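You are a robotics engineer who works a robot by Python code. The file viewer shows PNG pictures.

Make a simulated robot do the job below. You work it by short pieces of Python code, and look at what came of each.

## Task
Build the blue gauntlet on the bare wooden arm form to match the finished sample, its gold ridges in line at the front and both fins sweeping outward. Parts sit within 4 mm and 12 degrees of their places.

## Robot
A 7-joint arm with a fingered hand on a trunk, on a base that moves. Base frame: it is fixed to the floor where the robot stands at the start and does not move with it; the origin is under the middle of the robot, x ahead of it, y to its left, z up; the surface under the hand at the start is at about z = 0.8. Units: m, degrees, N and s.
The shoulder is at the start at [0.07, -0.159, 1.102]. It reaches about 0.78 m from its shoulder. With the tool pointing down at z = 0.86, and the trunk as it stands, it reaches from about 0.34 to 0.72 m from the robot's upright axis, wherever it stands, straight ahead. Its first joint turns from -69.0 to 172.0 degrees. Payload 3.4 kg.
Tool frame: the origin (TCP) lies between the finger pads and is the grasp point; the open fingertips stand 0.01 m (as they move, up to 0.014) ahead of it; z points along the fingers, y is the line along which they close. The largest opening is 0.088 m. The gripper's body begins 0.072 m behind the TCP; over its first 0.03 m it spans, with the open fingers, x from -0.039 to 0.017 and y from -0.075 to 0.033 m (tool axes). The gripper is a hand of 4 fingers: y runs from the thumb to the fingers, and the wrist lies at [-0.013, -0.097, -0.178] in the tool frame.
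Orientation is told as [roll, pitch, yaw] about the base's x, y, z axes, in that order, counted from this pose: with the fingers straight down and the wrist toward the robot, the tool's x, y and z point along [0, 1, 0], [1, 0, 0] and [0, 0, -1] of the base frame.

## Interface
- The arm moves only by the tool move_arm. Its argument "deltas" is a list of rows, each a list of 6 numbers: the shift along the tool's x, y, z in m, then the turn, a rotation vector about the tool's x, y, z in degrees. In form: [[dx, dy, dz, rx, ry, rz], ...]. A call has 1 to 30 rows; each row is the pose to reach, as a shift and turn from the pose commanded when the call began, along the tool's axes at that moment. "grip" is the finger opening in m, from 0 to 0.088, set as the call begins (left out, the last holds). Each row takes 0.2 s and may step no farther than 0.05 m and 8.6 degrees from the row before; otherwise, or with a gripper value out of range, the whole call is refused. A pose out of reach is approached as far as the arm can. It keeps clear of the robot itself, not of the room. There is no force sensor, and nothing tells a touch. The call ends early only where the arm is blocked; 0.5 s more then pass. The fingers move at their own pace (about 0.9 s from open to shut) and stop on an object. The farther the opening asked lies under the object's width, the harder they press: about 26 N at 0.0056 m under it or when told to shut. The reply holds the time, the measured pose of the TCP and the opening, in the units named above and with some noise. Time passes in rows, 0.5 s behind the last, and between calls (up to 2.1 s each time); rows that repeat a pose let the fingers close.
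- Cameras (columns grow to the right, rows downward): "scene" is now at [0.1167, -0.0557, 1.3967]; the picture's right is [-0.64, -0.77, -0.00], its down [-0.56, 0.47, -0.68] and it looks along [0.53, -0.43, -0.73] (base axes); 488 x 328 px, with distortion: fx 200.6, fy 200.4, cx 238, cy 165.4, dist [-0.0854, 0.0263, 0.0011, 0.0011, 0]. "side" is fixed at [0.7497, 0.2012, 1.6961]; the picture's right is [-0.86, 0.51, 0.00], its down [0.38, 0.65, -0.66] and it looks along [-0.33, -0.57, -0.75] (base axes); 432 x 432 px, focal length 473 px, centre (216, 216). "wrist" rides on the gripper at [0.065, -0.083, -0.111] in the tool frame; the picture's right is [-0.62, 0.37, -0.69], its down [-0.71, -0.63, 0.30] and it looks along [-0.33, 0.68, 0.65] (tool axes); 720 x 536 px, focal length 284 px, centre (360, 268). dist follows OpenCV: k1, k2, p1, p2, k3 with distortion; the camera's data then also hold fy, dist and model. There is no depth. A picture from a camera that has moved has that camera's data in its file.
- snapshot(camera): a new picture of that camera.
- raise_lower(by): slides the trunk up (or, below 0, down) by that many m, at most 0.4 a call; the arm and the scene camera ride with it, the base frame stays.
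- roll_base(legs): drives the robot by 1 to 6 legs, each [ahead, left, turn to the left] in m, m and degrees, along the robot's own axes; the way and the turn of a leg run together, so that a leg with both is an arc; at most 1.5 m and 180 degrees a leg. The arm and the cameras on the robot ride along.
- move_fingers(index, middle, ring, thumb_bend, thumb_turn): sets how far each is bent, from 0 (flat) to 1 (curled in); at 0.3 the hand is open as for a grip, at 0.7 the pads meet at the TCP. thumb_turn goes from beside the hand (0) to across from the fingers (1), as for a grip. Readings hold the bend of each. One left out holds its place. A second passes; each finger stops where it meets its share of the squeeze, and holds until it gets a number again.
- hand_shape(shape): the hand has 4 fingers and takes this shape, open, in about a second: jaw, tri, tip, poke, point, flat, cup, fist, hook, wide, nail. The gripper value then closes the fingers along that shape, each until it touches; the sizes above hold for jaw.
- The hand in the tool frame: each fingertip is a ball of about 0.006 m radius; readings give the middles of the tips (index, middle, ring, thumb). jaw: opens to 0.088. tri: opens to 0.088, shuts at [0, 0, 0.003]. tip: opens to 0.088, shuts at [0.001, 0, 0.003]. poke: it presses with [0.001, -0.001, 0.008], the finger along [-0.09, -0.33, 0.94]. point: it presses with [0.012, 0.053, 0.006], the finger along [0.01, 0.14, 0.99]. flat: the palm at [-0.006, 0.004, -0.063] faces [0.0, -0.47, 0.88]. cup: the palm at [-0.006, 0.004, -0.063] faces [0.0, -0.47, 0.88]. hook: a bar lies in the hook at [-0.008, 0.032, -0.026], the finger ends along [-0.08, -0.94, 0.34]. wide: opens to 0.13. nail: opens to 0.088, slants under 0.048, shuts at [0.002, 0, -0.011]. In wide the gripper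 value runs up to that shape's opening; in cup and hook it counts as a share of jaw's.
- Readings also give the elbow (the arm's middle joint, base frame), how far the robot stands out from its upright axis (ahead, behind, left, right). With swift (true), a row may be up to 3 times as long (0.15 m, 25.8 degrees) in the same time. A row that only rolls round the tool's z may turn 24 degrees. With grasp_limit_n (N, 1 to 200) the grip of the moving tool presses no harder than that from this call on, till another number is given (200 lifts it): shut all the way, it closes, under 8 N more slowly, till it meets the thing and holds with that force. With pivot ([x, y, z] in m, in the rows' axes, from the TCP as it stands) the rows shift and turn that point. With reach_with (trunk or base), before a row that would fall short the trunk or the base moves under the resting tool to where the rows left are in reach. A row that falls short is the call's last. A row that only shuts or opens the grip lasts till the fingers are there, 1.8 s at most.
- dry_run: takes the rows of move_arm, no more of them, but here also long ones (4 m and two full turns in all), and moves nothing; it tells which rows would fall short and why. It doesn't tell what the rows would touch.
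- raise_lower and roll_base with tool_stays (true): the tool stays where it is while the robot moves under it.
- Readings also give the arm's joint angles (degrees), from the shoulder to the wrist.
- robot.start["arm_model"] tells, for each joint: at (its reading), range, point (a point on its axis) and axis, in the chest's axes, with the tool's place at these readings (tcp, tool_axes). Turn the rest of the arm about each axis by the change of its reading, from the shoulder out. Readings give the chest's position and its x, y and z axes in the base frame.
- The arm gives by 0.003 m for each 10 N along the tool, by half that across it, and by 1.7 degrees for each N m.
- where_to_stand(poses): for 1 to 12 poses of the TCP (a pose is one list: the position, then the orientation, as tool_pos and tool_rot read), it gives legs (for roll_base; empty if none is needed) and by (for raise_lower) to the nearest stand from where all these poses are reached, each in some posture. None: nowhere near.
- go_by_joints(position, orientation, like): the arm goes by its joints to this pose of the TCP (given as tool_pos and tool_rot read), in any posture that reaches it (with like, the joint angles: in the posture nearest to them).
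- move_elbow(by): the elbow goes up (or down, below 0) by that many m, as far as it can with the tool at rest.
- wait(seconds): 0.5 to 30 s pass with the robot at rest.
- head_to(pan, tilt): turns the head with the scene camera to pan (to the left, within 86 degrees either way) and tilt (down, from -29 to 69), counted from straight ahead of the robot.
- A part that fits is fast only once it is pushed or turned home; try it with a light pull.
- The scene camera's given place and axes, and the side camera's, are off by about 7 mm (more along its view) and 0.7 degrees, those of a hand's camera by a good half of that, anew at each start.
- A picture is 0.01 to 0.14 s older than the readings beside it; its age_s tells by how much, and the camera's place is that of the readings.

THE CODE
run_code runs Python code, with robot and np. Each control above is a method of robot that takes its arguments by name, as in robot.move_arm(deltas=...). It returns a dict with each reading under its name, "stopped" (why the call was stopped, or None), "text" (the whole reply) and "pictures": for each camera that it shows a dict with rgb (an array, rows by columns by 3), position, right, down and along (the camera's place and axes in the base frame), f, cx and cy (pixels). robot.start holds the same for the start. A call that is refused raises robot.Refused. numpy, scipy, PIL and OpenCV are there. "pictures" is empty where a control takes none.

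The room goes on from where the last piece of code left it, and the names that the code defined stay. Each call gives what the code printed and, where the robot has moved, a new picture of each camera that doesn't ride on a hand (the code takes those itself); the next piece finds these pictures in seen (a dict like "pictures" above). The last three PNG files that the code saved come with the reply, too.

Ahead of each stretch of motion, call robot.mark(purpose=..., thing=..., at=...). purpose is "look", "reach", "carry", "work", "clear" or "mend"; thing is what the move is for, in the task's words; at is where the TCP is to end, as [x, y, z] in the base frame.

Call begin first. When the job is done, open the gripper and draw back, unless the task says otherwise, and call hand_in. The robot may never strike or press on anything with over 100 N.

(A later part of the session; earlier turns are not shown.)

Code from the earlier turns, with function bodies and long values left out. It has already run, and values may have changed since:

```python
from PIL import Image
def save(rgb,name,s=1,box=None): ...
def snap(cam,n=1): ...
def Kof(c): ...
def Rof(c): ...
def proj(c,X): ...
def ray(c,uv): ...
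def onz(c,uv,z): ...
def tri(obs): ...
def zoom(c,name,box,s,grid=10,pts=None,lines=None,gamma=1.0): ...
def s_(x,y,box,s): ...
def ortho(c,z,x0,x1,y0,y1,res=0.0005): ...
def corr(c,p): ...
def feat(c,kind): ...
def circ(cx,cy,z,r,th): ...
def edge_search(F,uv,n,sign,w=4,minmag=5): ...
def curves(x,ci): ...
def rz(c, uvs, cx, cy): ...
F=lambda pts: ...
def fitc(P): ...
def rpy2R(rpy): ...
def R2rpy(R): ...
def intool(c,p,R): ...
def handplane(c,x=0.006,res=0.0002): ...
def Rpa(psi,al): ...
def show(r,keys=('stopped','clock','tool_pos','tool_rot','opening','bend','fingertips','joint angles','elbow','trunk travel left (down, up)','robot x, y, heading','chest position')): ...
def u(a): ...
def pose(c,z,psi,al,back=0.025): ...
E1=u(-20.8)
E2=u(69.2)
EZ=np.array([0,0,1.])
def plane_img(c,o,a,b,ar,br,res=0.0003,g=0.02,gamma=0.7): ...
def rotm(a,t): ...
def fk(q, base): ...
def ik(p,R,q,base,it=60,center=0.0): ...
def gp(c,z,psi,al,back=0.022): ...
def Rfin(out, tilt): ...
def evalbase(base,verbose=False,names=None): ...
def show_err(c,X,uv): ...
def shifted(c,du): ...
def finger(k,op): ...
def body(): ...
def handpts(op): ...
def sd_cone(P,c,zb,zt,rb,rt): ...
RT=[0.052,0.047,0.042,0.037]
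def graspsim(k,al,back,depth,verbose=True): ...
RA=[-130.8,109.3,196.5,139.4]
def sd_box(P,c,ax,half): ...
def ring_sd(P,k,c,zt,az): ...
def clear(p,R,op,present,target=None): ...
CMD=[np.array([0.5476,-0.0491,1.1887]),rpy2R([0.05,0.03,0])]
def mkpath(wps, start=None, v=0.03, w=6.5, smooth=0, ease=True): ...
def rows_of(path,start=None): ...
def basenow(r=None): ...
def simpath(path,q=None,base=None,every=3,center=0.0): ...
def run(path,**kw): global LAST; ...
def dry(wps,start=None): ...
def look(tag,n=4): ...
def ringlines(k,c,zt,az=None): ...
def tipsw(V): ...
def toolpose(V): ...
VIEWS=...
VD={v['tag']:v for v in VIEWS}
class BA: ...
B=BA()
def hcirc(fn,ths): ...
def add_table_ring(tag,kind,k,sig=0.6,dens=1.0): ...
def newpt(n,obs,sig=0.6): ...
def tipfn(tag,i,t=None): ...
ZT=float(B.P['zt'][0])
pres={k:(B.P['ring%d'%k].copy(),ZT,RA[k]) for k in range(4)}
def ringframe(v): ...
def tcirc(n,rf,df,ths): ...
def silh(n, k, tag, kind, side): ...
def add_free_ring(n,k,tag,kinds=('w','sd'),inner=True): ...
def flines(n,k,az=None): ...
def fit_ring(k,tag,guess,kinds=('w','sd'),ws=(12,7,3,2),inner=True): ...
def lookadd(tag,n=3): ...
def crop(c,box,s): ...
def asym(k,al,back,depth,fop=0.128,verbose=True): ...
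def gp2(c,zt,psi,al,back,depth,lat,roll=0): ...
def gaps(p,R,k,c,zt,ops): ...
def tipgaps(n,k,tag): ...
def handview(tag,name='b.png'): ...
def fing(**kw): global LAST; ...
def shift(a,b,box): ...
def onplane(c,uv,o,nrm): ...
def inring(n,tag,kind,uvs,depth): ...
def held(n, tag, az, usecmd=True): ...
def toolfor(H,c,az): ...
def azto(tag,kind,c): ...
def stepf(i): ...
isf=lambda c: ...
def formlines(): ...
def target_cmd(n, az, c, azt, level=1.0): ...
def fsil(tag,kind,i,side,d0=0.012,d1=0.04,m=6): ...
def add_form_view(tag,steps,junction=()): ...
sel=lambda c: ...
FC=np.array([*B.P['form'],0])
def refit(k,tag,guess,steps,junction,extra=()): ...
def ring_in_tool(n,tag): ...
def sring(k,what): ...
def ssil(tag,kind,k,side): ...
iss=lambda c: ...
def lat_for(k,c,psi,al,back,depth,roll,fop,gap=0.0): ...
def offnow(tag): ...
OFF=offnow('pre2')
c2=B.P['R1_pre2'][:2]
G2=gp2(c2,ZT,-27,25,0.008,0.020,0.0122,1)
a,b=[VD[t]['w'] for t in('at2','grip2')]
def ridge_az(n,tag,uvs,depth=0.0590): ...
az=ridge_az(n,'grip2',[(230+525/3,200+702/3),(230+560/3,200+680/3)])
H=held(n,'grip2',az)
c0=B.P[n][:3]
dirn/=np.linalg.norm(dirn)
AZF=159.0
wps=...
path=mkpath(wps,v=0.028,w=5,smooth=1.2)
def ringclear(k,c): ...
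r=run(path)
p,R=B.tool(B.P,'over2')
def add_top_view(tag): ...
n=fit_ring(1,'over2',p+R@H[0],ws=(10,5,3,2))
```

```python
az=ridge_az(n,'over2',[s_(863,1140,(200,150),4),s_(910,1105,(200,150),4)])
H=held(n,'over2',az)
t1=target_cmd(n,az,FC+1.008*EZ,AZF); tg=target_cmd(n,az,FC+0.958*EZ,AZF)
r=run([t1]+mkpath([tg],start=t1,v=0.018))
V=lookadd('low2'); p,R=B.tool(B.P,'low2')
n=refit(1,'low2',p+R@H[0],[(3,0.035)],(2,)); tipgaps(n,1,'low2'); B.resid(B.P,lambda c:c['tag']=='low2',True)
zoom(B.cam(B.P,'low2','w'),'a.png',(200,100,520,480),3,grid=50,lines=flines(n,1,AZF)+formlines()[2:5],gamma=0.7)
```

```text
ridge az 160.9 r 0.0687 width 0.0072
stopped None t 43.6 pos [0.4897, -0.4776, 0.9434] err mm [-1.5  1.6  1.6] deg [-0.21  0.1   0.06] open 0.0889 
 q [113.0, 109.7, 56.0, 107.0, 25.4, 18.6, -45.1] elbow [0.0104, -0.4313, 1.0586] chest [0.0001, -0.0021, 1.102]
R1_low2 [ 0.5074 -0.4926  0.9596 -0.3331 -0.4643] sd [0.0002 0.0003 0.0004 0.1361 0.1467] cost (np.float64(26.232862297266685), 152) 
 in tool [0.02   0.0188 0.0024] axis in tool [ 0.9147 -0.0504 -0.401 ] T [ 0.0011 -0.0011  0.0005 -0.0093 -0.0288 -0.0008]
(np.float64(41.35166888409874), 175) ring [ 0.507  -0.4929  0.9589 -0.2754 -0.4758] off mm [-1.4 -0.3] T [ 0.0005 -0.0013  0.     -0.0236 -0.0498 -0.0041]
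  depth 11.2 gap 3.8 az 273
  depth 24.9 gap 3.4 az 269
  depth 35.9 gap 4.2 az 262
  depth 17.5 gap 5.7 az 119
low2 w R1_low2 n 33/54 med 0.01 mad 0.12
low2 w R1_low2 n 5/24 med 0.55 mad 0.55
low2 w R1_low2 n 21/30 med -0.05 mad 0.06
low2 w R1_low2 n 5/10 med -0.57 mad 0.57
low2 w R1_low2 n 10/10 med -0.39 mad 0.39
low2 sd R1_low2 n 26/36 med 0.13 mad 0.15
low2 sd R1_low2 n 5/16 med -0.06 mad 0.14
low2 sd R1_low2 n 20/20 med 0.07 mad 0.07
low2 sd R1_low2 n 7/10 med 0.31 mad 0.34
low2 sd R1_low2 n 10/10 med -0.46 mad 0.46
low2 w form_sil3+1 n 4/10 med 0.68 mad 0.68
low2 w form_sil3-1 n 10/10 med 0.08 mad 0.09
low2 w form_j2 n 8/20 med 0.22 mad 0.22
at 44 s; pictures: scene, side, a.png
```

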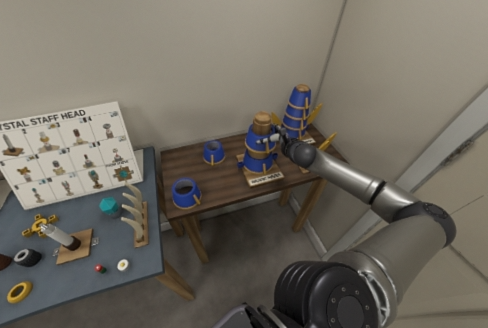

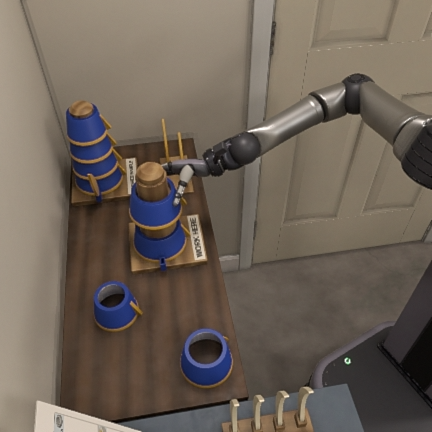

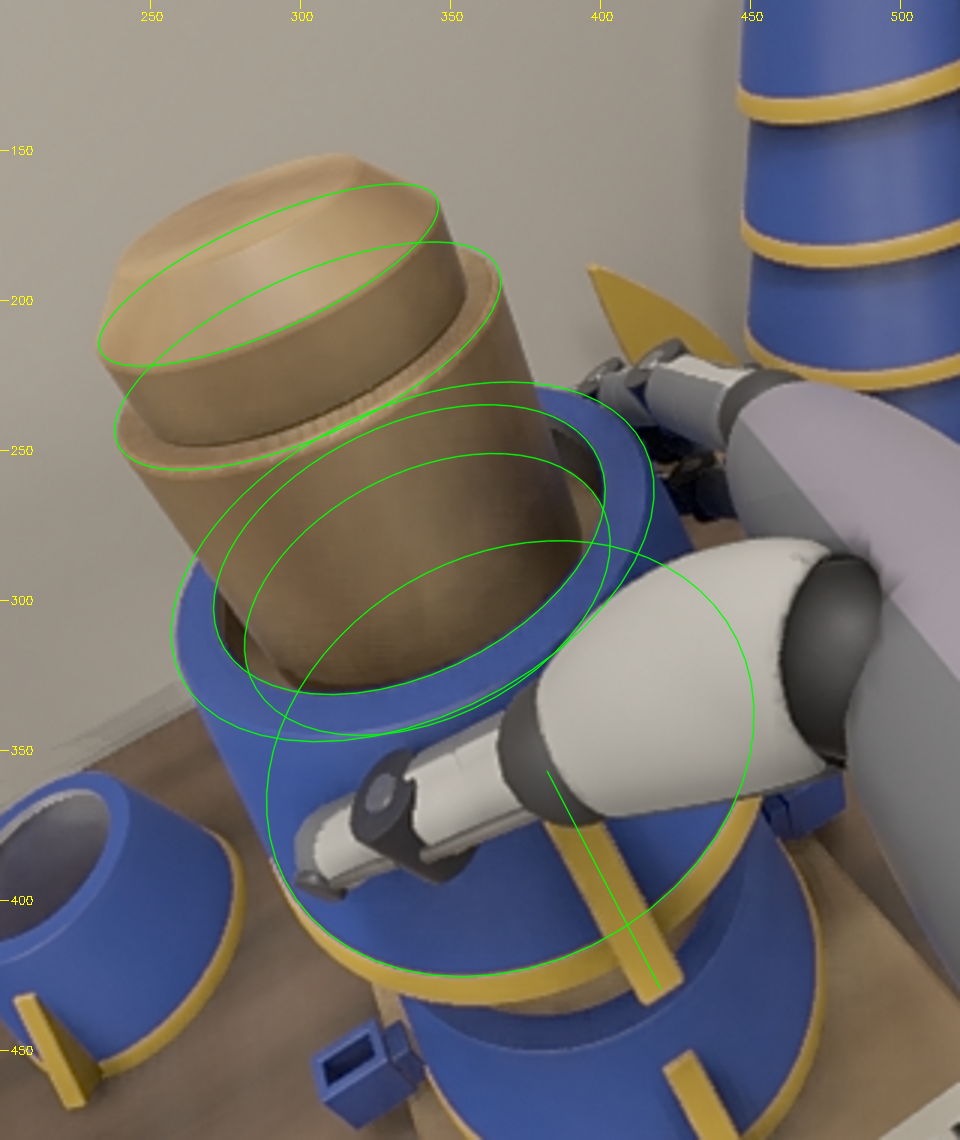

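```python
h0=ring_in_tool(n,'low2'); d=FC[:2]-B.P[n][:2]
p1=CMD[0]+np.r_[d,-0.003]
r=run([(p1,CMD[1]),(p1-0.004*EZ,CMD[1]),(p1-0.009*EZ,CMD[1]),(p1-0.015*EZ,CMD[1])])
V=lookadd('low2c',2); p,R=B.tool(B.P,'low2c')
n=fit_ring(1,'low2c',p+R@h0[0],ws=(6,3,2)); h1=ring_in_tool(n,'low2c'); print(h1[0]-h0[0],h1[1]-h0[1])
if np.linalg.norm(h1[0]-h0[0])<0.0012 and np.linalg.norm(h1[1]-h0[1])<0.02:
    dz=B.P[n][2]-0.8995+0.001
    r=run(mkpath([(CMD[0]-dz*EZ,CMD[1])],v=0.010))
    V=lookadd('seat2'); p,R=B.tool(B.P,'seat2')
    n=refit(1,'seat2',p+R@h0[0],[(3,0.045),(2,0.035)],(2,)); h1=ring_in_tool(n,'seat2'); print(h1[0]-h0[0],h1[1]-h0[1])
tag=VIEWS[-1]['tag']
zoom(B.cam(B.P,tag,'w'),'a.png',(180,100,520,520),3,grid=50,lines=flines(n,1,AZF),gamma=0.7)
zoom(B.cam(B.P,tag,'sd'),'b.png',(60,140,230,290),7,gamma=0.8)
```

```text
stopped None t 44.8 pos [0.4916, -0.4784, 0.9234] err mm [-1.   0.6 -0.4] deg [-0.21  0.1   0.06] open 0.0889 
 q [118.4, 109.6, 48.7, 105.3, 19.4, 17.5, -40.7] elbow [0.013, -0.4299, 1.0518] chest [-0.0, -0.002, 1.102]
R1_low2c [ 0.509  -0.4927  0.941  -0.5179 -1.4861] sd [0.0002 0.0003 0.0004 0.1398 0.1493] cost (np.float64(31.815436689868427), 152) 
 in tool [0.0207 0.018  0.0015] axis in tool [ 0.9082 -0.06   -0.4143] T [ 0.0011 -0.0007  0.0004 -0.0066 -0.0102  0.0011]
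[ 0.0008 -0.0009 -0.0011] [-0.0064 -0.0108 -0.013 ]
at 45 s; pictures: scene, side, a.png, b.png
```

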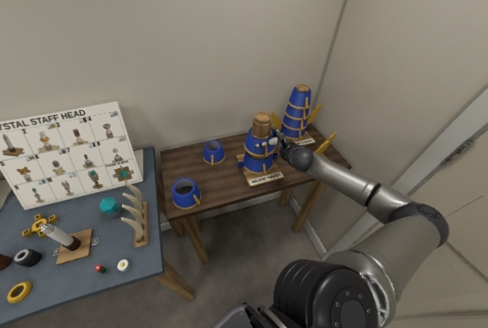

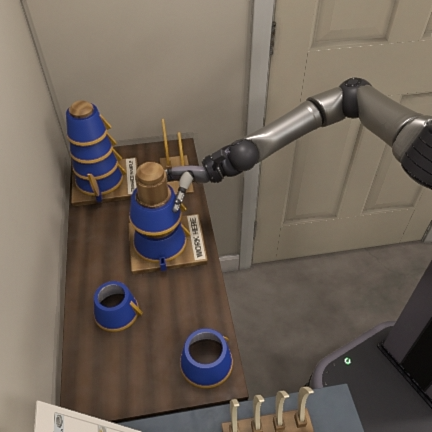

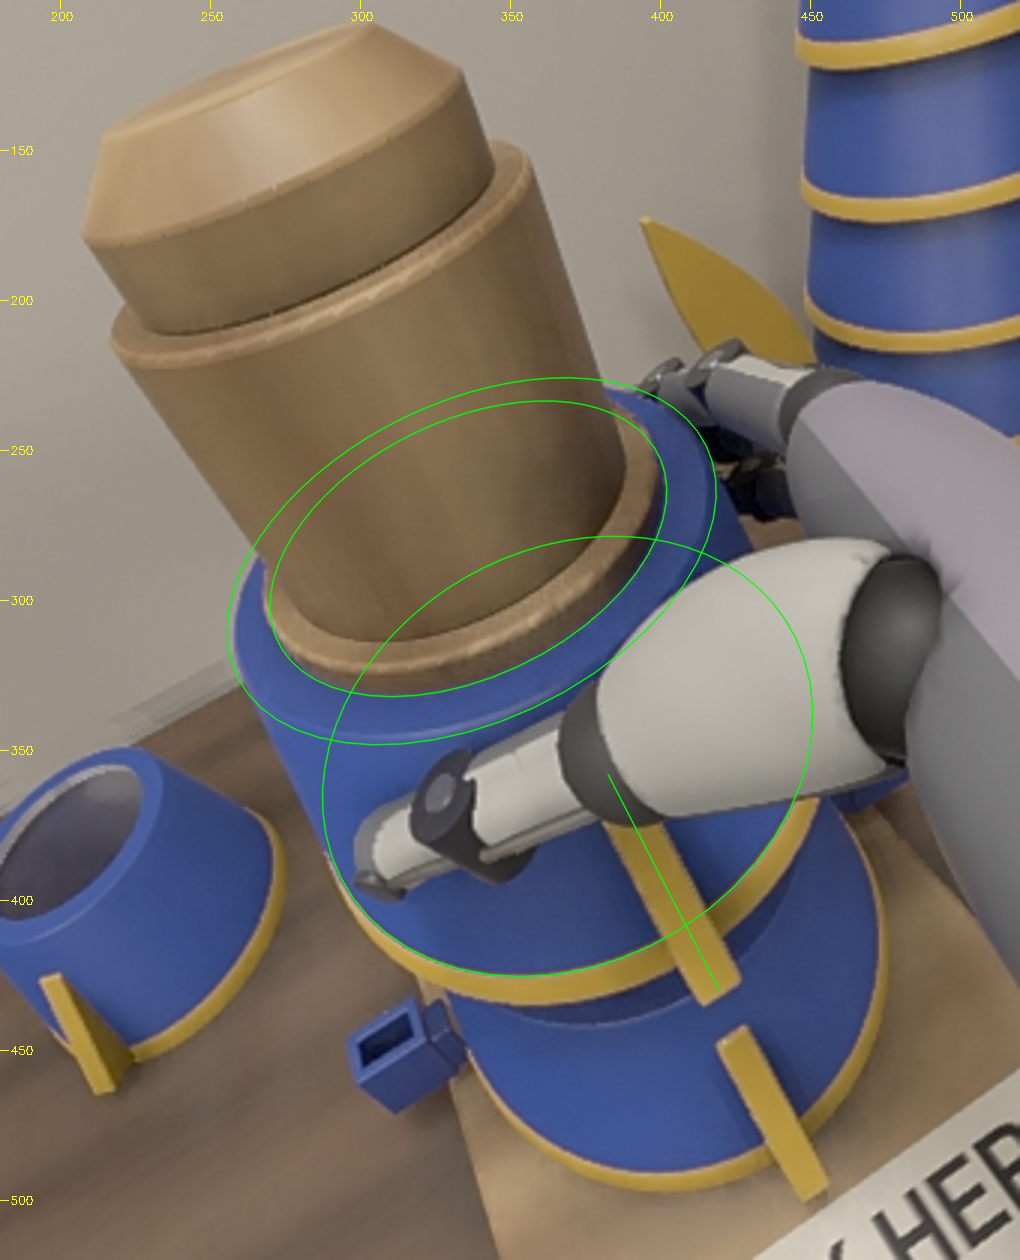

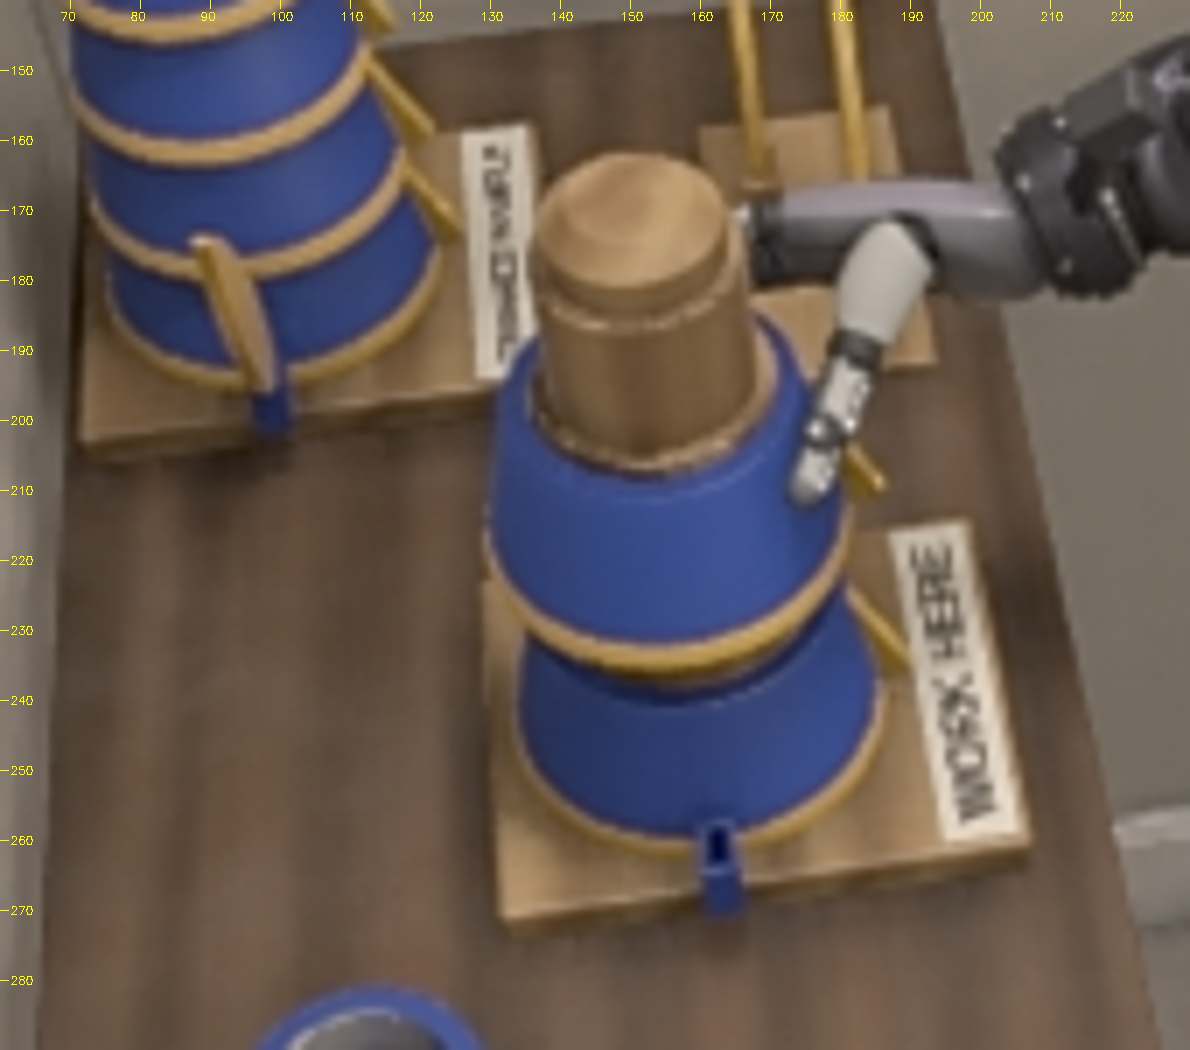

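```python
p,R=B.tool(B.P,'low2c'); zc=(p+R@h0[0])[2]; print(zc)
r=run(mkpath([(CMD[0]-(zc-0.8995+0.0015)*EZ,CMD[1])],v=0.010))
V=lookadd('seat2'); p,R=B.tool(B.P,'seat2')
n=refit(1,'seat2',p+R@h0[0],[(3,0.045),(2,0.035)],(2,)); h1=ring_in_tool(n,'seat2'); print(h1[0]-h0[0],h1[1]-h0[1])
tag=VIEWS[-1]['tag']
zoom(B.cam(B.P,tag,'w'),'a.png',(180,100,520,520),3,grid=50,lines=flines(n,1,AZF),gamma=0.7)
zoom(B.cam(B.P,tag,'sd'),'b.png',(60,140,230,290),7,gamma=0.8)
```

```text
0.9398445562398028
stopped None t 46.3 pos [0.491, -0.4792, 0.8825] err mm [-1.6 -0.2  0.5] deg [-0.21  0.1   0.06] open 0.0889 
 q [131.3, 111.9, 33.3, 101.4, 8.5, 15.1, -35.0] elbow [0.0185, -0.4229, 1.0236] chest [-0.0, -0.0018, 1.102]
R1_seat2 [ 0.5091 -0.4924  0.9013 -0.8665 -1.4103] sd [0.0002 0.0004 0.0004 0.146  0.1557] cost (np.float64(30.75237138932783), 138) 
 in tool [0.0208 0.0178 0.0016] axis in tool [ 0.9092 -0.0648 -0.4114] T [ 0.002  -0.0012  0.0003 -0.0151 -0.0002  0.0019]
(np.float64(42.59459219148528), 183) ring [ 0.5086 -0.4931  0.9007 -0.6106 -1.2189] off mm [ 0.3 -0.5] T [ 0.0009 -0.0016  0.0007 -0.0041 -0.0695 -0.0058]
[ 0.0002 -0.0006 -0.0001] [-0.0041 -0.0099 -0.008 ]
at 46 s; pictures: scene, side, a.png, b.png
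```

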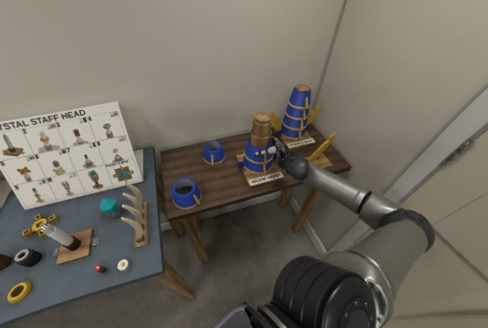

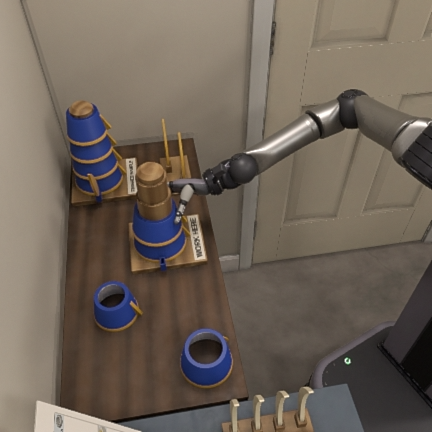

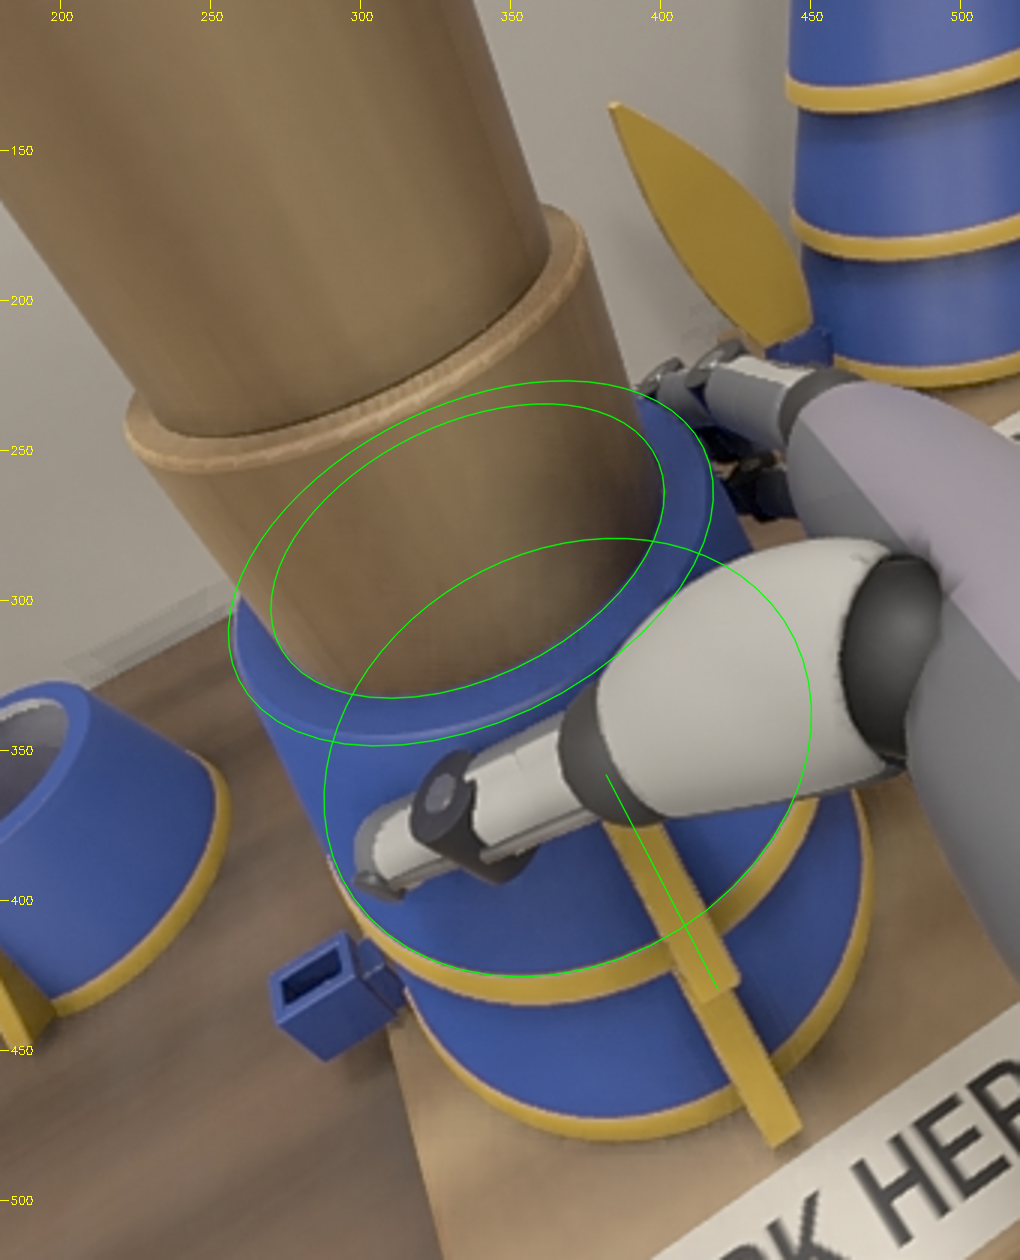

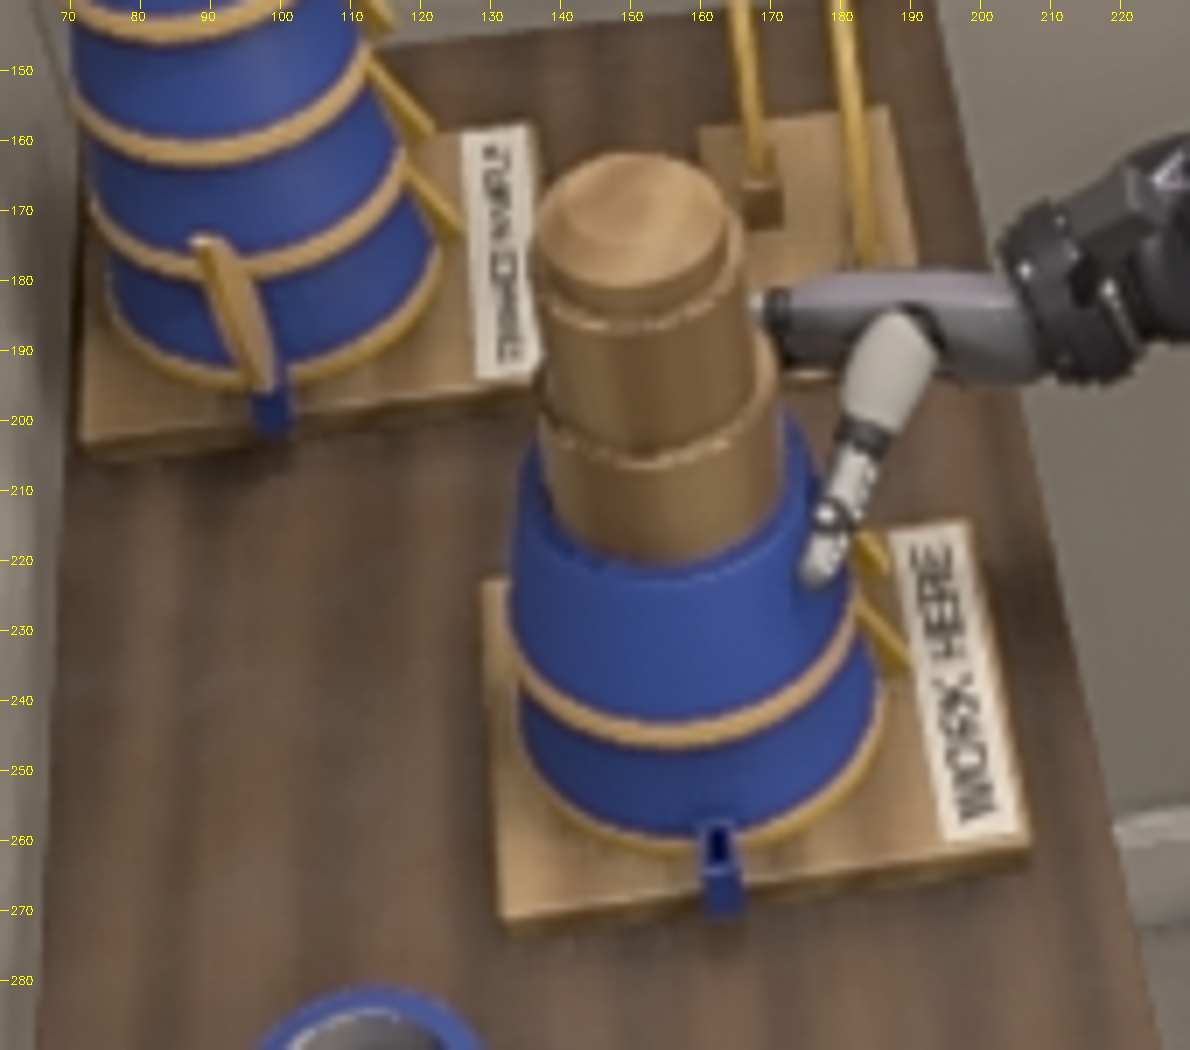

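```python
pres[1]=(FC[:2].copy(),0.900,159.0)
for fop in (0.128,0.115,0.10):
    for back in (0.002,0.006): print(fop,end=' '); asym(2,25,back,0.02,fop)
def fins_clear(p,R,op):
    P,Rr=handpts(op); P=P@R.T+p; d=9
    for b in FINS:
        for t in np.linspace(0,1,14):
            c=b-E2*(0.055*t**1.3)+EZ*(0.785+0.12*t); d=min(d,(sd_box(P,c,[E1,E2,EZ],np.array([0.003,0.004+0.016*np.sin(np.pi*min(1,t*0.9+0.12)),0.006]))-Rr).min())
    return round(d*1000)
FINS=[np.array([0.361,-0.647,0]),np.array([0.374,-0.718,0])]
c3=B.P['ring2']; RA[2]=196.0
for psi in (15,25,35):
    lat,g=lat_for(2,c3,psi,25,0.005,0.020,1,0.115,0.0005); G3=gp2(c3,ZT,psi,25,0.005,0.020,lat,1); print(psi,lat,clear(*G3,0.115,{k:pres[k] for k in(2,3)}))
    simpath(mkpath([(CMD[0]+0.09*u(200)+0.01*EZ,CMD[1]),(G3[0]-0.04*u(psi)+0.03*EZ,G3[1]),G3]),every=6)
```

```text
0.128 k2 al25 back0.002 dep0.020 lat0.0213  i -0.0002 z-9 t2.5 a9 | m 0.0002 z-24 t3.0 a8 | r 0.0015 z-37 t3.0 a15 | t 0.0535 z-24 t3.0 a16 | palm 0.014 form 0.018
0.128 k2 al25 back0.006 dep0.020 lat0.0228  i -0.0002 z-10 t2.8 a11 | m 0.0002 z-24 t3.0 a12 | r 0.0021 z-37 t3.0 a20 | t 0.0510 z-25 t3.0 a18 | palm 0.018 form 0.022
0.115 k2 al25 back0.002 dep0.020 lat0.0133  i -0.0002 z-11 t2.5 a12 | m -0.0002 z-27 t3.0 a10 | r 0.0003 z-39 t3.0 a17 | t 0.0690 z-21 t2.8 a14 | palm 0.014 form 0.018
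0.115 k2 al25 back0.006 dep0.020 lat0.0143  i -0.0001 z-12 t2.8 a10 | m -0.0002 z-27 t3.0 a12 | r 0.0010 z-39 t3.0 a19 | t 0.0670 z-24 t3.0 a15 | palm 0.018 form 0.022
0.1 k2 al25 back0.002 dep0.020 lat0.0038  i 0.0008 z-13 t2.5 a20 | m 0.0003 z-29 t3.0 a20 | r -0.0000 z-41 t3.0 a26 | t 0.0915 z-14 t2.0 a15 | palm 0.015 form 0.020
0.1 k2 al25 back0.006 dep0.020 lat0.0048  i 0.0004 z-15 t2.8 a16 | m -0.0001 z-29 t3.0 a19 | r 0.0003 z-41 t3.0 a26 | t 0.0855 z-18 t2.5 a14 | palm 0.019 form 0.023
15 0.013000000000000062 {'ring3': 0, 'ridge3': 18, 'table': 22}
0 [ 0.479 -0.484  0.884] [127. 114.  37. 102.  10.  13. -36.] err 0.000 marg 33 elbow [ 0.01 -0.42  1.03] wrist [ 0.29 -0.46  0.95]
6 [ 0.438 -0.416  0.876] [127. 128.  36. 121.   2.  27. -40.] err 0.000 marg 19 elbow [-0.04 -0.39  0.99] wrist [ 0.25 -0.39  0.94]
12 [ 0.491 -0.25   0.848] [165. 140.  -9. 127. -24.  60. -39.] err 0.000 marg 4 elbow [ 0.04 -0.34  0.89] wrist [ 0.3  -0.21  0.91]
14 [ 0.509 -0.195  0.839] [170. 147. -20. 124. -32.  67. -42.] err 0.043 marg 0 elbow [ 0.05 -0.3   0.86] wrist [ 0.31 -0.15  0.89]
15 [ 0.52  -0.172  0.832] [170. 147. -25. 121. -35.  69. -41.] err 0.085 marg 0 elbow [ 0.05 -0.3   0.86] wrist [ 0.3  -0.14  0.86]
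16 [ 0.543 -0.166  0.814] [170. 147. -26. 115. -36.  67. -40.] err 0.121 marg 0 elbow [ 0.05 -0.3   0.86] wrist [ 0.3  -0.14  0.83]
17 [ 0.554 -0.163  0.805] [170. 147. -27. 112. -36.  65. -40.] err 0.139 marg 0 elbow [ 0.05 -0.3   0.86] wrist [ 0.3  -0.15  0.82]
25 0.013000000000000062 {'ring3': 0, 'ridge3': 20, 'table': 22}
0 [ 0.479 -0.484  0.884] [127. 114.  37. 102.  10.  13. -36.] err 0.000 marg 33 elbow [ 0.01 -0.42  1.03] wrist [ 0.29 -0.46  0.95]
6 [ 0.438 -0.419  0.876] [125. 126.  38. 119.   4.  22. -41.] err 0.000 marg 20 elbow [-0.04 -0.4   1.  ] wrist [ 0.25 -0.4   0.94]
12 [ 0.492 -0.256  0.848] [161. 134.  -4. 127. -17.  49. -40.] err 0.000 marg 9 elbow [ 0.03 -0.36  0.91] wrist [ 0.3  -0.24  0.91]
14 [ 0.509 -0.202  0.839] [170. 143. -15. 124. -23.  55. -45.] err 0.006 marg 0 elbow [ 0.06 -0.32  0.87] wrist [ 0.32 -0.18  0.9 ]
15 [ 0.521 -0.179  0.831] [170. 147. -18. 121. -26.  56. -47.] err 0.040 marg 0 elbow [ 0.06 -0.3   0.86] wrist [ 0.31 -0.17  0.88]
16 [ 0.542 -0.169  0.814] [170. 147. -21. 116. -28.  54. -46.] err 0.083 marg 0 elbow [ 0.05 -0.3   0.86] wrist [ 0.31 -0.17  0.85]
17 [ 0.553 -0.165  0.805] [170. 147. -22. 113. -29.  53. -45.] err 0.103 marg 0 elbow [ 0.05 -0.3   0.86] wrist [ 0.31 -0.17  0.83]
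35 0.013000000000000062 {'ring3': 0, 'ridge3': 24, 'table': 22}
0 [ 0.479 -0.484  0.884] [127. 113.  37. 102.  10.  13. -36.] err 0.000 marg 33 elbow [ 0.01 -0.42  1.03] wrist [ 0.29 -0.46  0.95]
6 [ 0.438 -0.422  0.876] [122. 124.  40. 117.   6.  17. -41.] err 0.000 marg 22 elbow [-0.04 -0.4   1.01] wrist [ 0.25 -0.41  0.94]
12 [ 0.493 -0.262  0.848] [157. 127.  -0. 124. -10.  39. -41.] err 0.000 marg 12 elbow [ 0.03 -0.38  0.94] wrist [ 0.3  -0.27  0.91]
15 [ 0.523 -0.186  0.831] [170. 142. -14. 120. -14.  44. -53.] err 0.020 marg 0 elbow [ 0.06 -0.33  0.88] wrist [ 0.32 -0.2   0.89]
16 [ 0.542 -0.173  0.814] [170. 147. -15. 114. -15.  41. -57.] err 0.053 marg 0 elbow [ 0.06 -0.31  0.86] wrist [ 0.33 -0.19  0.86]
17 [ 0.551 -0.166  0.805] [170. 147. -17. 112. -17.  41. -56.] err 0.075 marg 0 elbow [ 0.06 -0.31  0.86] wrist [ 0.33 -0.19  0.84]
at 46 s; pictures: none, as the robot has not moved
```

```python
print('replay'); simpath(mkpath([VD['seat2']['cmd']],start=VD['over2']['cmd'],v=0.02),q=np.array(VD['over2']['r']['joint angles']),every=2)
psi3=20
lat,g=lat_for(2,c3,psi3,25,0.005,0.020,1,0.115,0.0005); G3=gp2(c3,ZT,psi3,25,0.005,0.020,lat,1)
pre3=(G3[0]-0.036*u(psi3)+0.03*EZ-0.004*u(psi3+90),G3[1])
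ret=(CMD[0]+0.085*u(205)+0.012*EZ,CMD[1])
print(dry([ret,pre3,G3]))
for up,ps,bk in [(0.03,0,0.06),(0.06,-5,0.06),(0.06,10,0.07),(0.09,0,0.05)]:
    ret=(CMD[0]+0.03*u(215)+0.005*EZ,CMD[1]); w=(CMD[0]+bk*u(190)+up*EZ+0.02*u(115),Rpa(ps,25))
    path=mkpath([ret,w,pre3,G3],smooth=1.0); print(up,ps,bk,'clear',min(min(clear(p,R,0.125,{k:pres[k] for k in(0,1,3)}).values(),default=99) for p,R in path[2:-3]))
    simpath(path,every=7)
```

```text
replay
0 [ 0.49  -0.479  0.988] [103. 109.  71. 108.  42.  21. -60.] err 0.000 marg 35 elbow [ 0.01 -0.43  1.08] wrist [ 0.3  -0.46  1.05]
2 [ 0.491 -0.479  0.949] [111. 109.  59. 106.  28.  18. -49.] err 0.000 marg 37 elbow [ 0.01 -0.43  1.06] wrist [ 0.3  -0.46  1.01]
4 [ 0.492 -0.479  0.911] [122. 110.  43. 103.  16.  16. -39.] err 0.000 marg 37 elbow [ 0.02 -0.43  1.04] wrist [ 0.3  -0.46  0.97]
6 [ 0.493 -0.479  0.882] [133. 112.  32. 100.   8.  15. -35.] err 0.000 marg 35 elbow [ 0.02 -0.42  1.02] wrist [ 0.3  -0.46  0.94]
every row is in reach
fingertips at the last pose, as now bent (base frame): [[0.569, -0.229, 0.814], [0.565, -0.232, 0.801], [0.557, -0.234, 0.789], [0.545, -0.128, 0.804]]
0.03 0 0.06 clear 12
0 [ 0.481 -0.487  0.884] [127. 113.  37. 101.  10.  13. -36.] err 0.000 marg 34 elbow [ 0.01 -0.42  1.03] wrist [ 0.29 -0.47  0.95]
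7 [ 0.45  -0.395  0.892] [139. 123.  23. 129. -10.  58. -27.] err 0.000 marg 14 elbow [-0.   -0.4   0.98] wrist [ 0.28 -0.31  0.96]
12 [ 0.495 -0.259  0.856] [170. 130. -16. 127. -22.  67. -30.] err 0.002 marg 0 elbow [ 0.07 -0.37  0.92] wrist [ 0.31 -0.21  0.92]
13 [ 0.504 -0.232  0.849] [170. 141. -15. 126. -25.  64. -39.] err 0.014 marg 0 elbow [ 0.06 -0.33  0.88] wrist [ 0.31 -0.19  0.91]
14 [ 0.513 -0.205  0.842] [170. 147. -16. 124. -28.  62. -45.] err 0.031 marg 0 elbow [ 0.06 -0.31  0.86] wrist [ 0.31 -0.17  0.89]
15 [ 0.526 -0.183  0.831] [170. 147. -21. 120. -30.  62. -44.] err 0.065 marg 0 elbow [ 0.05 -0.3   0.86] wrist [ 0.31 -0.16  0.87]
16 [ 0.543 -0.169  0.815] [170. 147. -24. 115. -32.  60. -43.] err 0.102 marg 0 elbow [ 0.05 -0.3   0.86] wrist [ 0.31 -0.16  0.84]
17 [ 0.553 -0.164  0.805] [170. 147. -25. 113. -33.  59. -42.] err 0.121 marg 0 elbow [ 0.05 -0.3   0.86] wrist [ 0.31 -0.16  0.83]
0.06 -5 0.06 clear 23
0 [ 0.481 -0.487  0.884] [127. 113.  37. 101.  10.  13. -36.] err 0.000 marg 34 elbow [ 0.01 -0.42  1.03] wrist [ 0.29 -0.47  0.95]
7 [ 0.443 -0.417  0.922] [133. 119.  31. 132.  -5.  65. -25.] err 0.000 marg 12 elbow [-0.   -0.41  1.  ] wrist [ 0.28 -0.32  0.99]
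12 [ 0.487 -0.284  0.873] [170. 120. -16. 130. -18.  72. -22.] err 0.002 marg 0 elbow [ 0.07 -0.4   0.96] wrist [ 0.3  -0.22  0.94]
13 [ 0.496 -0.257  0.864] [170. 132. -15. 128. -22.  69. -33.] err 0.010 marg 0 elbow [ 0.06 -0.36  0.91] wrist [ 0.31 -0.2   0.92]
14 [ 0.504 -0.231  0.854] [170. 143. -14. 126. -26.  65. -42.] err 0.016 marg 0 elbow [ 0.06 -0.32  0.87] wrist [ 0.31 -0.18  0.91]
15 [ 0.513 -0.204  0.844] [170. 147. -17. 124. -28.  63. -45.] err 0.034 marg 0 elbow [ 0.06 -0.31  0.86] wrist [ 0.31 -0.17  0.89]
16 [ 0.526 -0.183  0.831] [170. 147. -21. 120. -30.  62. -44.] err 0.066 marg 0 elbow [ 0.05 -0.3   0.86] wrist [ 0.31 -0.16  0.87]
17 [ 0.543 -0.169  0.815] [170. 147. -24. 116. -32.  60. -43.] err 0.102 marg 0 elbow [ 0.05 -0.3   0.86] wrist [ 0.31 -0.16  0.84]
18 [ 0.553 -0.164  0.805] [170. 147. -25. 113. -33.  59. -42.] err 0.121 marg 0 elbow [ 0.05 -0.3   0.86] wrist [ 0.31 -0.16  0.83]
0.06 10 0.07 clear 18
0 [ 0.481 -0.487  0.884] [127. 113.  37. 101.  10.  13. -36.] err 0.000 marg 34 elbow [ 0.01 -0.42  1.03] wrist [ 0.29 -0.47  0.95]
7 [ 0.449 -0.38   0.908] [128. 120.  33. 132.  -6.  50. -27.] err 0.000 marg 12 elbow [-0.01 -0.41  1.01] wrist [ 0.26 -0.32  0.97]
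12 [ 0.495 -0.253  0.862] [170. 126. -17. 129. -20.  65. -29.] err 0.005 marg 0 elbow [ 0.07 -0.38  0.93] wrist [ 0.31 -0.21  0.92]
13 [ 0.504 -0.227  0.853] [170. 139. -15. 126. -24.  63. -40.] err 0.014 marg 0 elbow [ 0.06 -0.34  0.88] wrist [ 0.31 -0.19  0.91]
14 [ 0.513 -0.202  0.843] [170. 147. -16. 124. -27.  61. -46.] err 0.030 marg 0 elbow [ 0.06 -0.31  0.86] wrist [ 0.31 -0.17  0.9 ]
15 [ 0.526 -0.182  0.831] [170. 147. -21. 120. -30.  61. -44.] err 0.066 marg 0 elbow [ 0.05 -0.3   0.86] wrist [ 0.31 -0.16  0.87]
16 [ 0.544 -0.169  0.814] [170. 147. -24. 115. -32.  60. -43.] err 0.102 marg 0 elbow [ 0.05 -0.3   0.86] wrist [ 0.31 -0.16  0.84]
17 [ 0.553 -0.164  0.805] [170. 147. -25. 113. -33.  59. -42.] err 0.121 marg 0 elbow [ 0.05 -0.3   0.86] wrist [ 0.31 -0.16  0.83]
0.09 0 0.05 clear 18
0 [ 0.481 -0.487  0.884] [127. 113.  37. 101.  10.  13. -36.] err 0.000 marg 34 elbow [ 0.01 -0.42  1.03] wrist [ 0.29 -0.47  0.95]
7 [ 0.455 -0.402  0.94 ] [126. 113.  39. 133.  -0.  62. -23.] err 0.000 marg 11 elbow [ 0.01 -0.42  1.03] wrist [ 0.28 -0.32  1.  ]
14 [ 0.507 -0.227  0.857] [108.  53.  28. 126.  -1.  83.  29.] err 0.000 marg 17 elbow [ 0.25 -0.37  1.13] wrist [ 0.32 -0.18  0.92]
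18 [ 0.553 -0.164  0.805] [ 94.  36.  37. 110.   3.  82.  34.] err 0.000 marg 33 elbow [ 0.31 -0.31  1.09] wrist [ 0.36 -0.13  0.87]
at 46 s; pictures: scene, side
```

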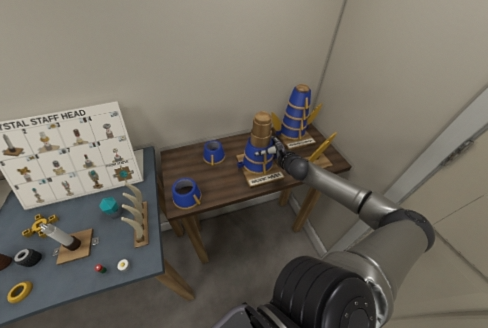

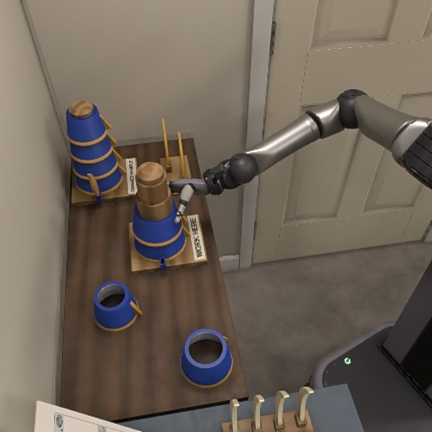

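```python
base=basenow()
def jpath(q0,q1,n=14): return [fk(q0+(q1-q0)*t,base) for t in np.linspace(0,1,n)]
for bk,az_,up in [(0.085,205,0.012),(0.10,195,0.02)]:
    ret=(CMD[0]+bk*u(az_)+up*EZ,CMD[1]); qr=simpath(mkpath([ret]),every=30)
    for like in ([70,52,70,118,-10,75,20],[85,50,50,118,0,75,25],[100,45,35,118,0,75,25]):
        q1,e,m,P=ik(*pre3,like,base); print('like',np.round(q1),e,m,np.round(P[3],2))
        for p,R,P,A in jpath(qr,q1,9): print('   ',np.round(p,3),np.round(R2rpy(R)),clear(p,R,0.125,pres),fins_clear(p,R,0.125),np.round(P[3],2))
```

```text
0 [ 0.48  -0.485  0.884] [127. 113.  37. 101.  10.  13. -36.] err 0.000 marg 33 elbow [ 0.01 -0.42  1.03] wrist [ 0.29 -0.47  0.95]
3 [ 0.416 -0.515  0.894] [106. 120.  55. 104.  15.   4. -40.] err 0.000 marg 26 elbow [-0.04 -0.41  1.05] wrist [ 0.22 -0.49  0.96]
like [ 73.  58.  67. 121. -10.  83.  10.] 2.5084462939351615e-11 22.943314401082247 [ 0.23 -0.38  1.04]
    [ 0.416 -0.515  0.894] [ 67.   3. -67.] {} 72 [-0.04 -0.41  1.05]
    [ 0.446 -0.492  0.883] [ 61.   3. -67.] {'ring1': 37, 'ring2': 23, 'form': 30} 100 [-0.01 -0.43  1.07]
    [ 0.473 -0.463  0.872] [ 56.   3. -68.] {'ring1': 4, 'ring2': -16, 'ridge2': 37, 'form': -8} 134 [ 0.03 -0.44  1.08]
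    [ 0.497 -0.429  0.862] [ 54.   1. -69.] {'ring1': -4, 'ridge1': 31, 'ring2': -40, 'ridge2': -3, 'form': -41} 173 [ 0.06 -0.44  1.09]
    [ 0.515 -0.388  0.852] [ 53.  -0. -70.] {'ring1': -12, 'ridge1': 31, 'sock1': 40, 'ring2': -26, 'ridge2': 18, 'form': -17} 214 [ 0.1  -0.44  1.09]
    [ 0.528 -0.341  0.844] [ 53.  -1. -70.] {'ring1': 19, 'sock1': 21, 'ring2': 15, 'form': 26} 259 [ 0.14 -0.43  1.08]
    [ 0.534 -0.289  0.837] [ 56.  -2. -70.] {'ring3': 35} 306 [ 0.17 -0.42  1.07]
    [ 0.532 -0.235  0.834] [ 60.  -1. -70.] {'ring3': 18, 'ridge3': 28} 354 [ 0.2  -0.4   1.06]
    [ 0.521 -0.18   0.835] [ 65.   1. -70.] {'ring3': 33} 401 [ 0.23 -0.38  1.04]
like [ 89.  52.  48. 121.  -5.  85.  21.] 1.3866158485681727e-11 22.946255832049715 [ 0.26 -0.37  1.08]
    [ 0.416 -0.515  0.894] [ 67.   3. -67.] {} 72 [-0.04 -0.41  1.05]
    [ 0.451 -0.484  0.879] [ 62.   5. -67.] {'ring1': 25, 'ring2': 13, 'form': 21} 106 [-0.01 -0.43  1.07]
    [ 0.479 -0.449  0.864] [ 58.   7. -69.] {'ring1': -10, 'sock1': 40, 'ring2': -33, 'ridge2': 19, 'form': -22} 145 [ 0.03 -0.44  1.08]
    [ 0.502 -0.412  0.851] [ 55.   6. -70.] {'ring1': -21, 'ridge1': 12, 'ring2': -40, 'ridge2': -10, 'form': -37} 185 [ 0.07 -0.44  1.09]
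    [ 0.518 -0.371  0.841] [ 54.   5. -71.] {'ring1': -12, 'ridge1': 34, 'sock1': 16, 'ring2': -12, 'ridge2': 34, 'form': -4} 227 [ 0.11 -0.44  1.09]
    [ 0.529 -0.327  0.834] [ 54.   4. -72.] {'ring1': 31, 'sock1': 9, 'ring2': 29} 270 [ 0.15 -0.43  1.09]
    [ 0.534 -0.28   0.831] [ 56.   2. -72.] {'ring3': 27, 'ridge3': 35} 313 [ 0.19 -0.41  1.09]
    [ 0.531 -0.23   0.831] [ 60.   1. -72.] {'ring3': 18, 'ridge3': 29} 358 [ 0.23 -0.39  1.09]
    [ 0.521 -0.18   0.835] [ 65.   1. -70.] {'ring3': 33} 401 [ 0.26 -0.37  1.08]
like [ 98.  45.  37. 121.  -1.  85.  29.] 2.8107301581052247e-09 22.948280929905707 [ 0.28 -0.35  1.11]
    [ 0.416 -0.515  0.894] [ 67.   3. -67.] {} 72 [-0.04 -0.41  1.05]
    [ 0.455 -0.477  0.876] [ 63.   7. -67.] {'ring1': 15, 'ring2': 3, 'form': 13} 113 [-0.   -0.43  1.07]
    [ 0.485 -0.436  0.859] [ 59.   9. -68.] {'ring1': -19, 'ridge1': 25, 'ring2': -39, 'ridge2': 5, 'form': -37} 157 [ 0.04 -0.44  1.08]
    [ 0.508 -0.395  0.845] [ 56.  10. -70.] {'ring1': -32, 'ridge1': 11, 'sock1': 34, 'ring2': -30, 'ridge2': 8, 'form': -22} 201 [ 0.08 -0.44  1.09]
    [ 0.523 -0.353  0.834] [ 54.   9. -72.] {'ring1': 5, 'sock1': 2, 'ring2': 4, 'form': 14} 243 [ 0.13 -0.43  1.09]
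    [ 0.531 -0.31   0.828] [ 54.   7. -73.] {'sock1': 19} 284 [ 0.17 -0.42  1.1 ]
    [ 0.534 -0.267  0.826] [ 56.   5. -73.] {'ring3': 20, 'ridge3': 27} 324 [ 0.21 -0.4   1.11]
    [ 0.531 -0.224  0.828] [ 60.   3. -72.] {'ring3': 18, 'ridge3': 31} 363 [ 0.25 -0.38  1.11]
    [ 0.521 -0.18   0.835] [ 65.   1. -70.] {'ring3': 33} 401 [ 0.28 -0.35  1.11]
0 [ 0.48  -0.482  0.884] [128. 113.  37. 102.  10.  14. -36.] err 0.000 marg 33 elbow [ 0.01 -0.42  1.03] wrist [ 0.29 -0.46  0.95]
4 [ 0.396 -0.505  0.902] [102. 124.  59. 109.  16.   5. -41.] err 0.000 marg 22 elbow [-0.06 -0.4   1.06] wrist [ 0.2  -0.48  0.96]
like [ 73.  58.  67. 121. -10.  83.  10.] 2.5084462939351615e-11 22.943314401082247 [ 0.23 -0.38  1.04]
    [ 0.396 -0.505  0.902] [ 67.   3. -67.] {} 78 [-0.06 -0.4   1.06]
    [ 0.428 -0.482  0.888] [ 61.   4. -67.] {'ring2': 27, 'form': 34} 102 [-0.03 -0.42  1.07]
    [ 0.457 -0.455  0.874] [ 56.   4. -68.] {'ring1': 6, 'ring2': -14, 'ridge2': 34, 'form': -5} 133 [ 0.01 -0.43  1.08]
    [ 0.483 -0.422  0.861] [ 53.   3. -69.] {'ring1': -6, 'ridge1': 23, 'ring2': -38, 'ridge2': -1, 'form': -35} 170 [ 0.05 -0.44  1.09]
    [ 0.503 -0.383  0.85 ] [ 52.   1. -70.] {'ring1': -15, 'ridge1': 25, 'sock1': 39, 'ring2': -22, 'ridge2': 16, 'form': -12} 212 [ 0.09 -0.44  1.09]
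    [ 0.519 -0.338  0.842] [ 53.  -0. -70.] {'ring1': 20, 'sock1': 20, 'ring2': 16, 'form': 27} 257 [ 0.13 -0.43  1.08]
    [ 0.528 -0.288  0.836] [ 56.  -1. -70.] {'ring3': 39} 304 [ 0.17 -0.42  1.07]
    [ 0.529 -0.235  0.834] [ 60.  -1. -70.] {'ring3': 21, 'ridge3': 30} 353 [ 0.2  -0.4   1.06]
    [ 0.521 -0.18   0.835] [ 65.   1. -70.] {'ring3': 33} 401 [ 0.23 -0.38  1.04]
like [ 89.  52.  48. 121.  -5.  85.  21.] 1.3866158485681727e-11 22.946255832049715 [ 0.26 -0.37  1.08]
    [ 0.396 -0.505  0.902] [ 67.   3. -67.] {} 78 [-0.06 -0.4   1.06]
    [ 0.433 -0.474  0.882] [ 62.   6. -67.] {'ring1': 30, 'ring2': 17, 'form': 25} 107 [-0.02 -0.42  1.07]
    [ 0.463 -0.44   0.864] [ 58.   8. -68.] {'ring1': -11, 'ridge1': 29, 'ring2': -29, 'ridge2': 18, 'form': -18} 144 [ 0.02 -0.43  1.08]
    [ 0.488 -0.404  0.849] [ 55.   8. -70.] {'ring1': -25, 'ridge1': 2, 'ring2': -33, 'ridge2': -10, 'form': -26} 184 [ 0.06 -0.44  1.08]
    [ 0.506 -0.364  0.838] [ 53.   7. -71.] {'ring1': -7, 'ridge1': 32, 'sock1': 17, 'ring2': -7, 'ridge2': 34, 'form': 3} 226 [ 0.1  -0.44  1.09]
    [ 0.519 -0.322  0.831] [ 54.   5. -72.] {'ring1': 34, 'sock1': 15, 'ring2': 35} 269 [ 0.15 -0.43  1.09]
    [ 0.527 -0.277  0.828] [ 56.   3. -72.] {'ring3': 31, 'ridge3': 36} 313 [ 0.19 -0.41  1.09]
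    [ 0.527 -0.229  0.83 ] [ 60.   2. -72.] {'ring3': 20, 'ridge3': 31} 357 [ 0.22 -0.39  1.09]
    [ 0.521 -0.18   0.835] [ 65.   1. -70.] {'ring3': 33} 401 [ 0.26 -0.37  1.08]
like [ 98.  45.  37. 121.  -1.  85.  29.] 2.8107301581052247e-09 22.948280929905707 [ 0.28 -0.35  1.11]
    [ 0.396 -0.505  0.902] [ 67.   3. -67.] {} 78 [-0.06 -0.4   1.06]
    [ 0.437 -0.467  0.879] [ 63.   8. -67.] {'ring1': 21, 'ring2': 8, 'form': 17} 114 [-0.02 -0.42  1.07]
    [ 0.469 -0.427  0.859] [ 59.  11. -68.] {'ring1': -21, 'ridge1': 14, 'ring2': -33, 'ridge2': 3, 'form': -28} 157 [ 0.03 -0.44  1.08]
    [ 0.493 -0.386  0.842] [ 56.  12. -70.] {'ring1': -23, 'ridge1': 8, 'sock1': 30, 'ring2': -22, 'ridge2': 9, 'form': -14} 201 [ 0.07 -0.44  1.08]
    [ 0.51  -0.345  0.83 ] [ 54.  11. -72.] {'ring1': 12, 'sock1': 8, 'ring2': 12, 'table': 40, 'form': 23} 244 [ 0.12 -0.44  1.09]
    [ 0.521 -0.305  0.823] [ 54.   9. -73.] {'sock1': 28, 'table': 36} 285 [ 0.16 -0.42  1.1 ]
    [ 0.526 -0.264  0.822] [ 55.   6. -73.] {'ring3': 24, 'ridge3': 27, 'table': 37} 324 [ 0.21 -0.4   1.1 ]
    [ 0.526 -0.222  0.826] [ 59.   3. -72.] {'ring3': 21, 'ridge3': 32} 363 [ 0.25 -0.38  1.11]
    [ 0.521 -0.18   0.835] [ 65.   1. -70.] {'ring3': 33} 401 [ 0.28 -0.35  1.11]
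at 46 s; pictures: none, as the robot has not moved
```

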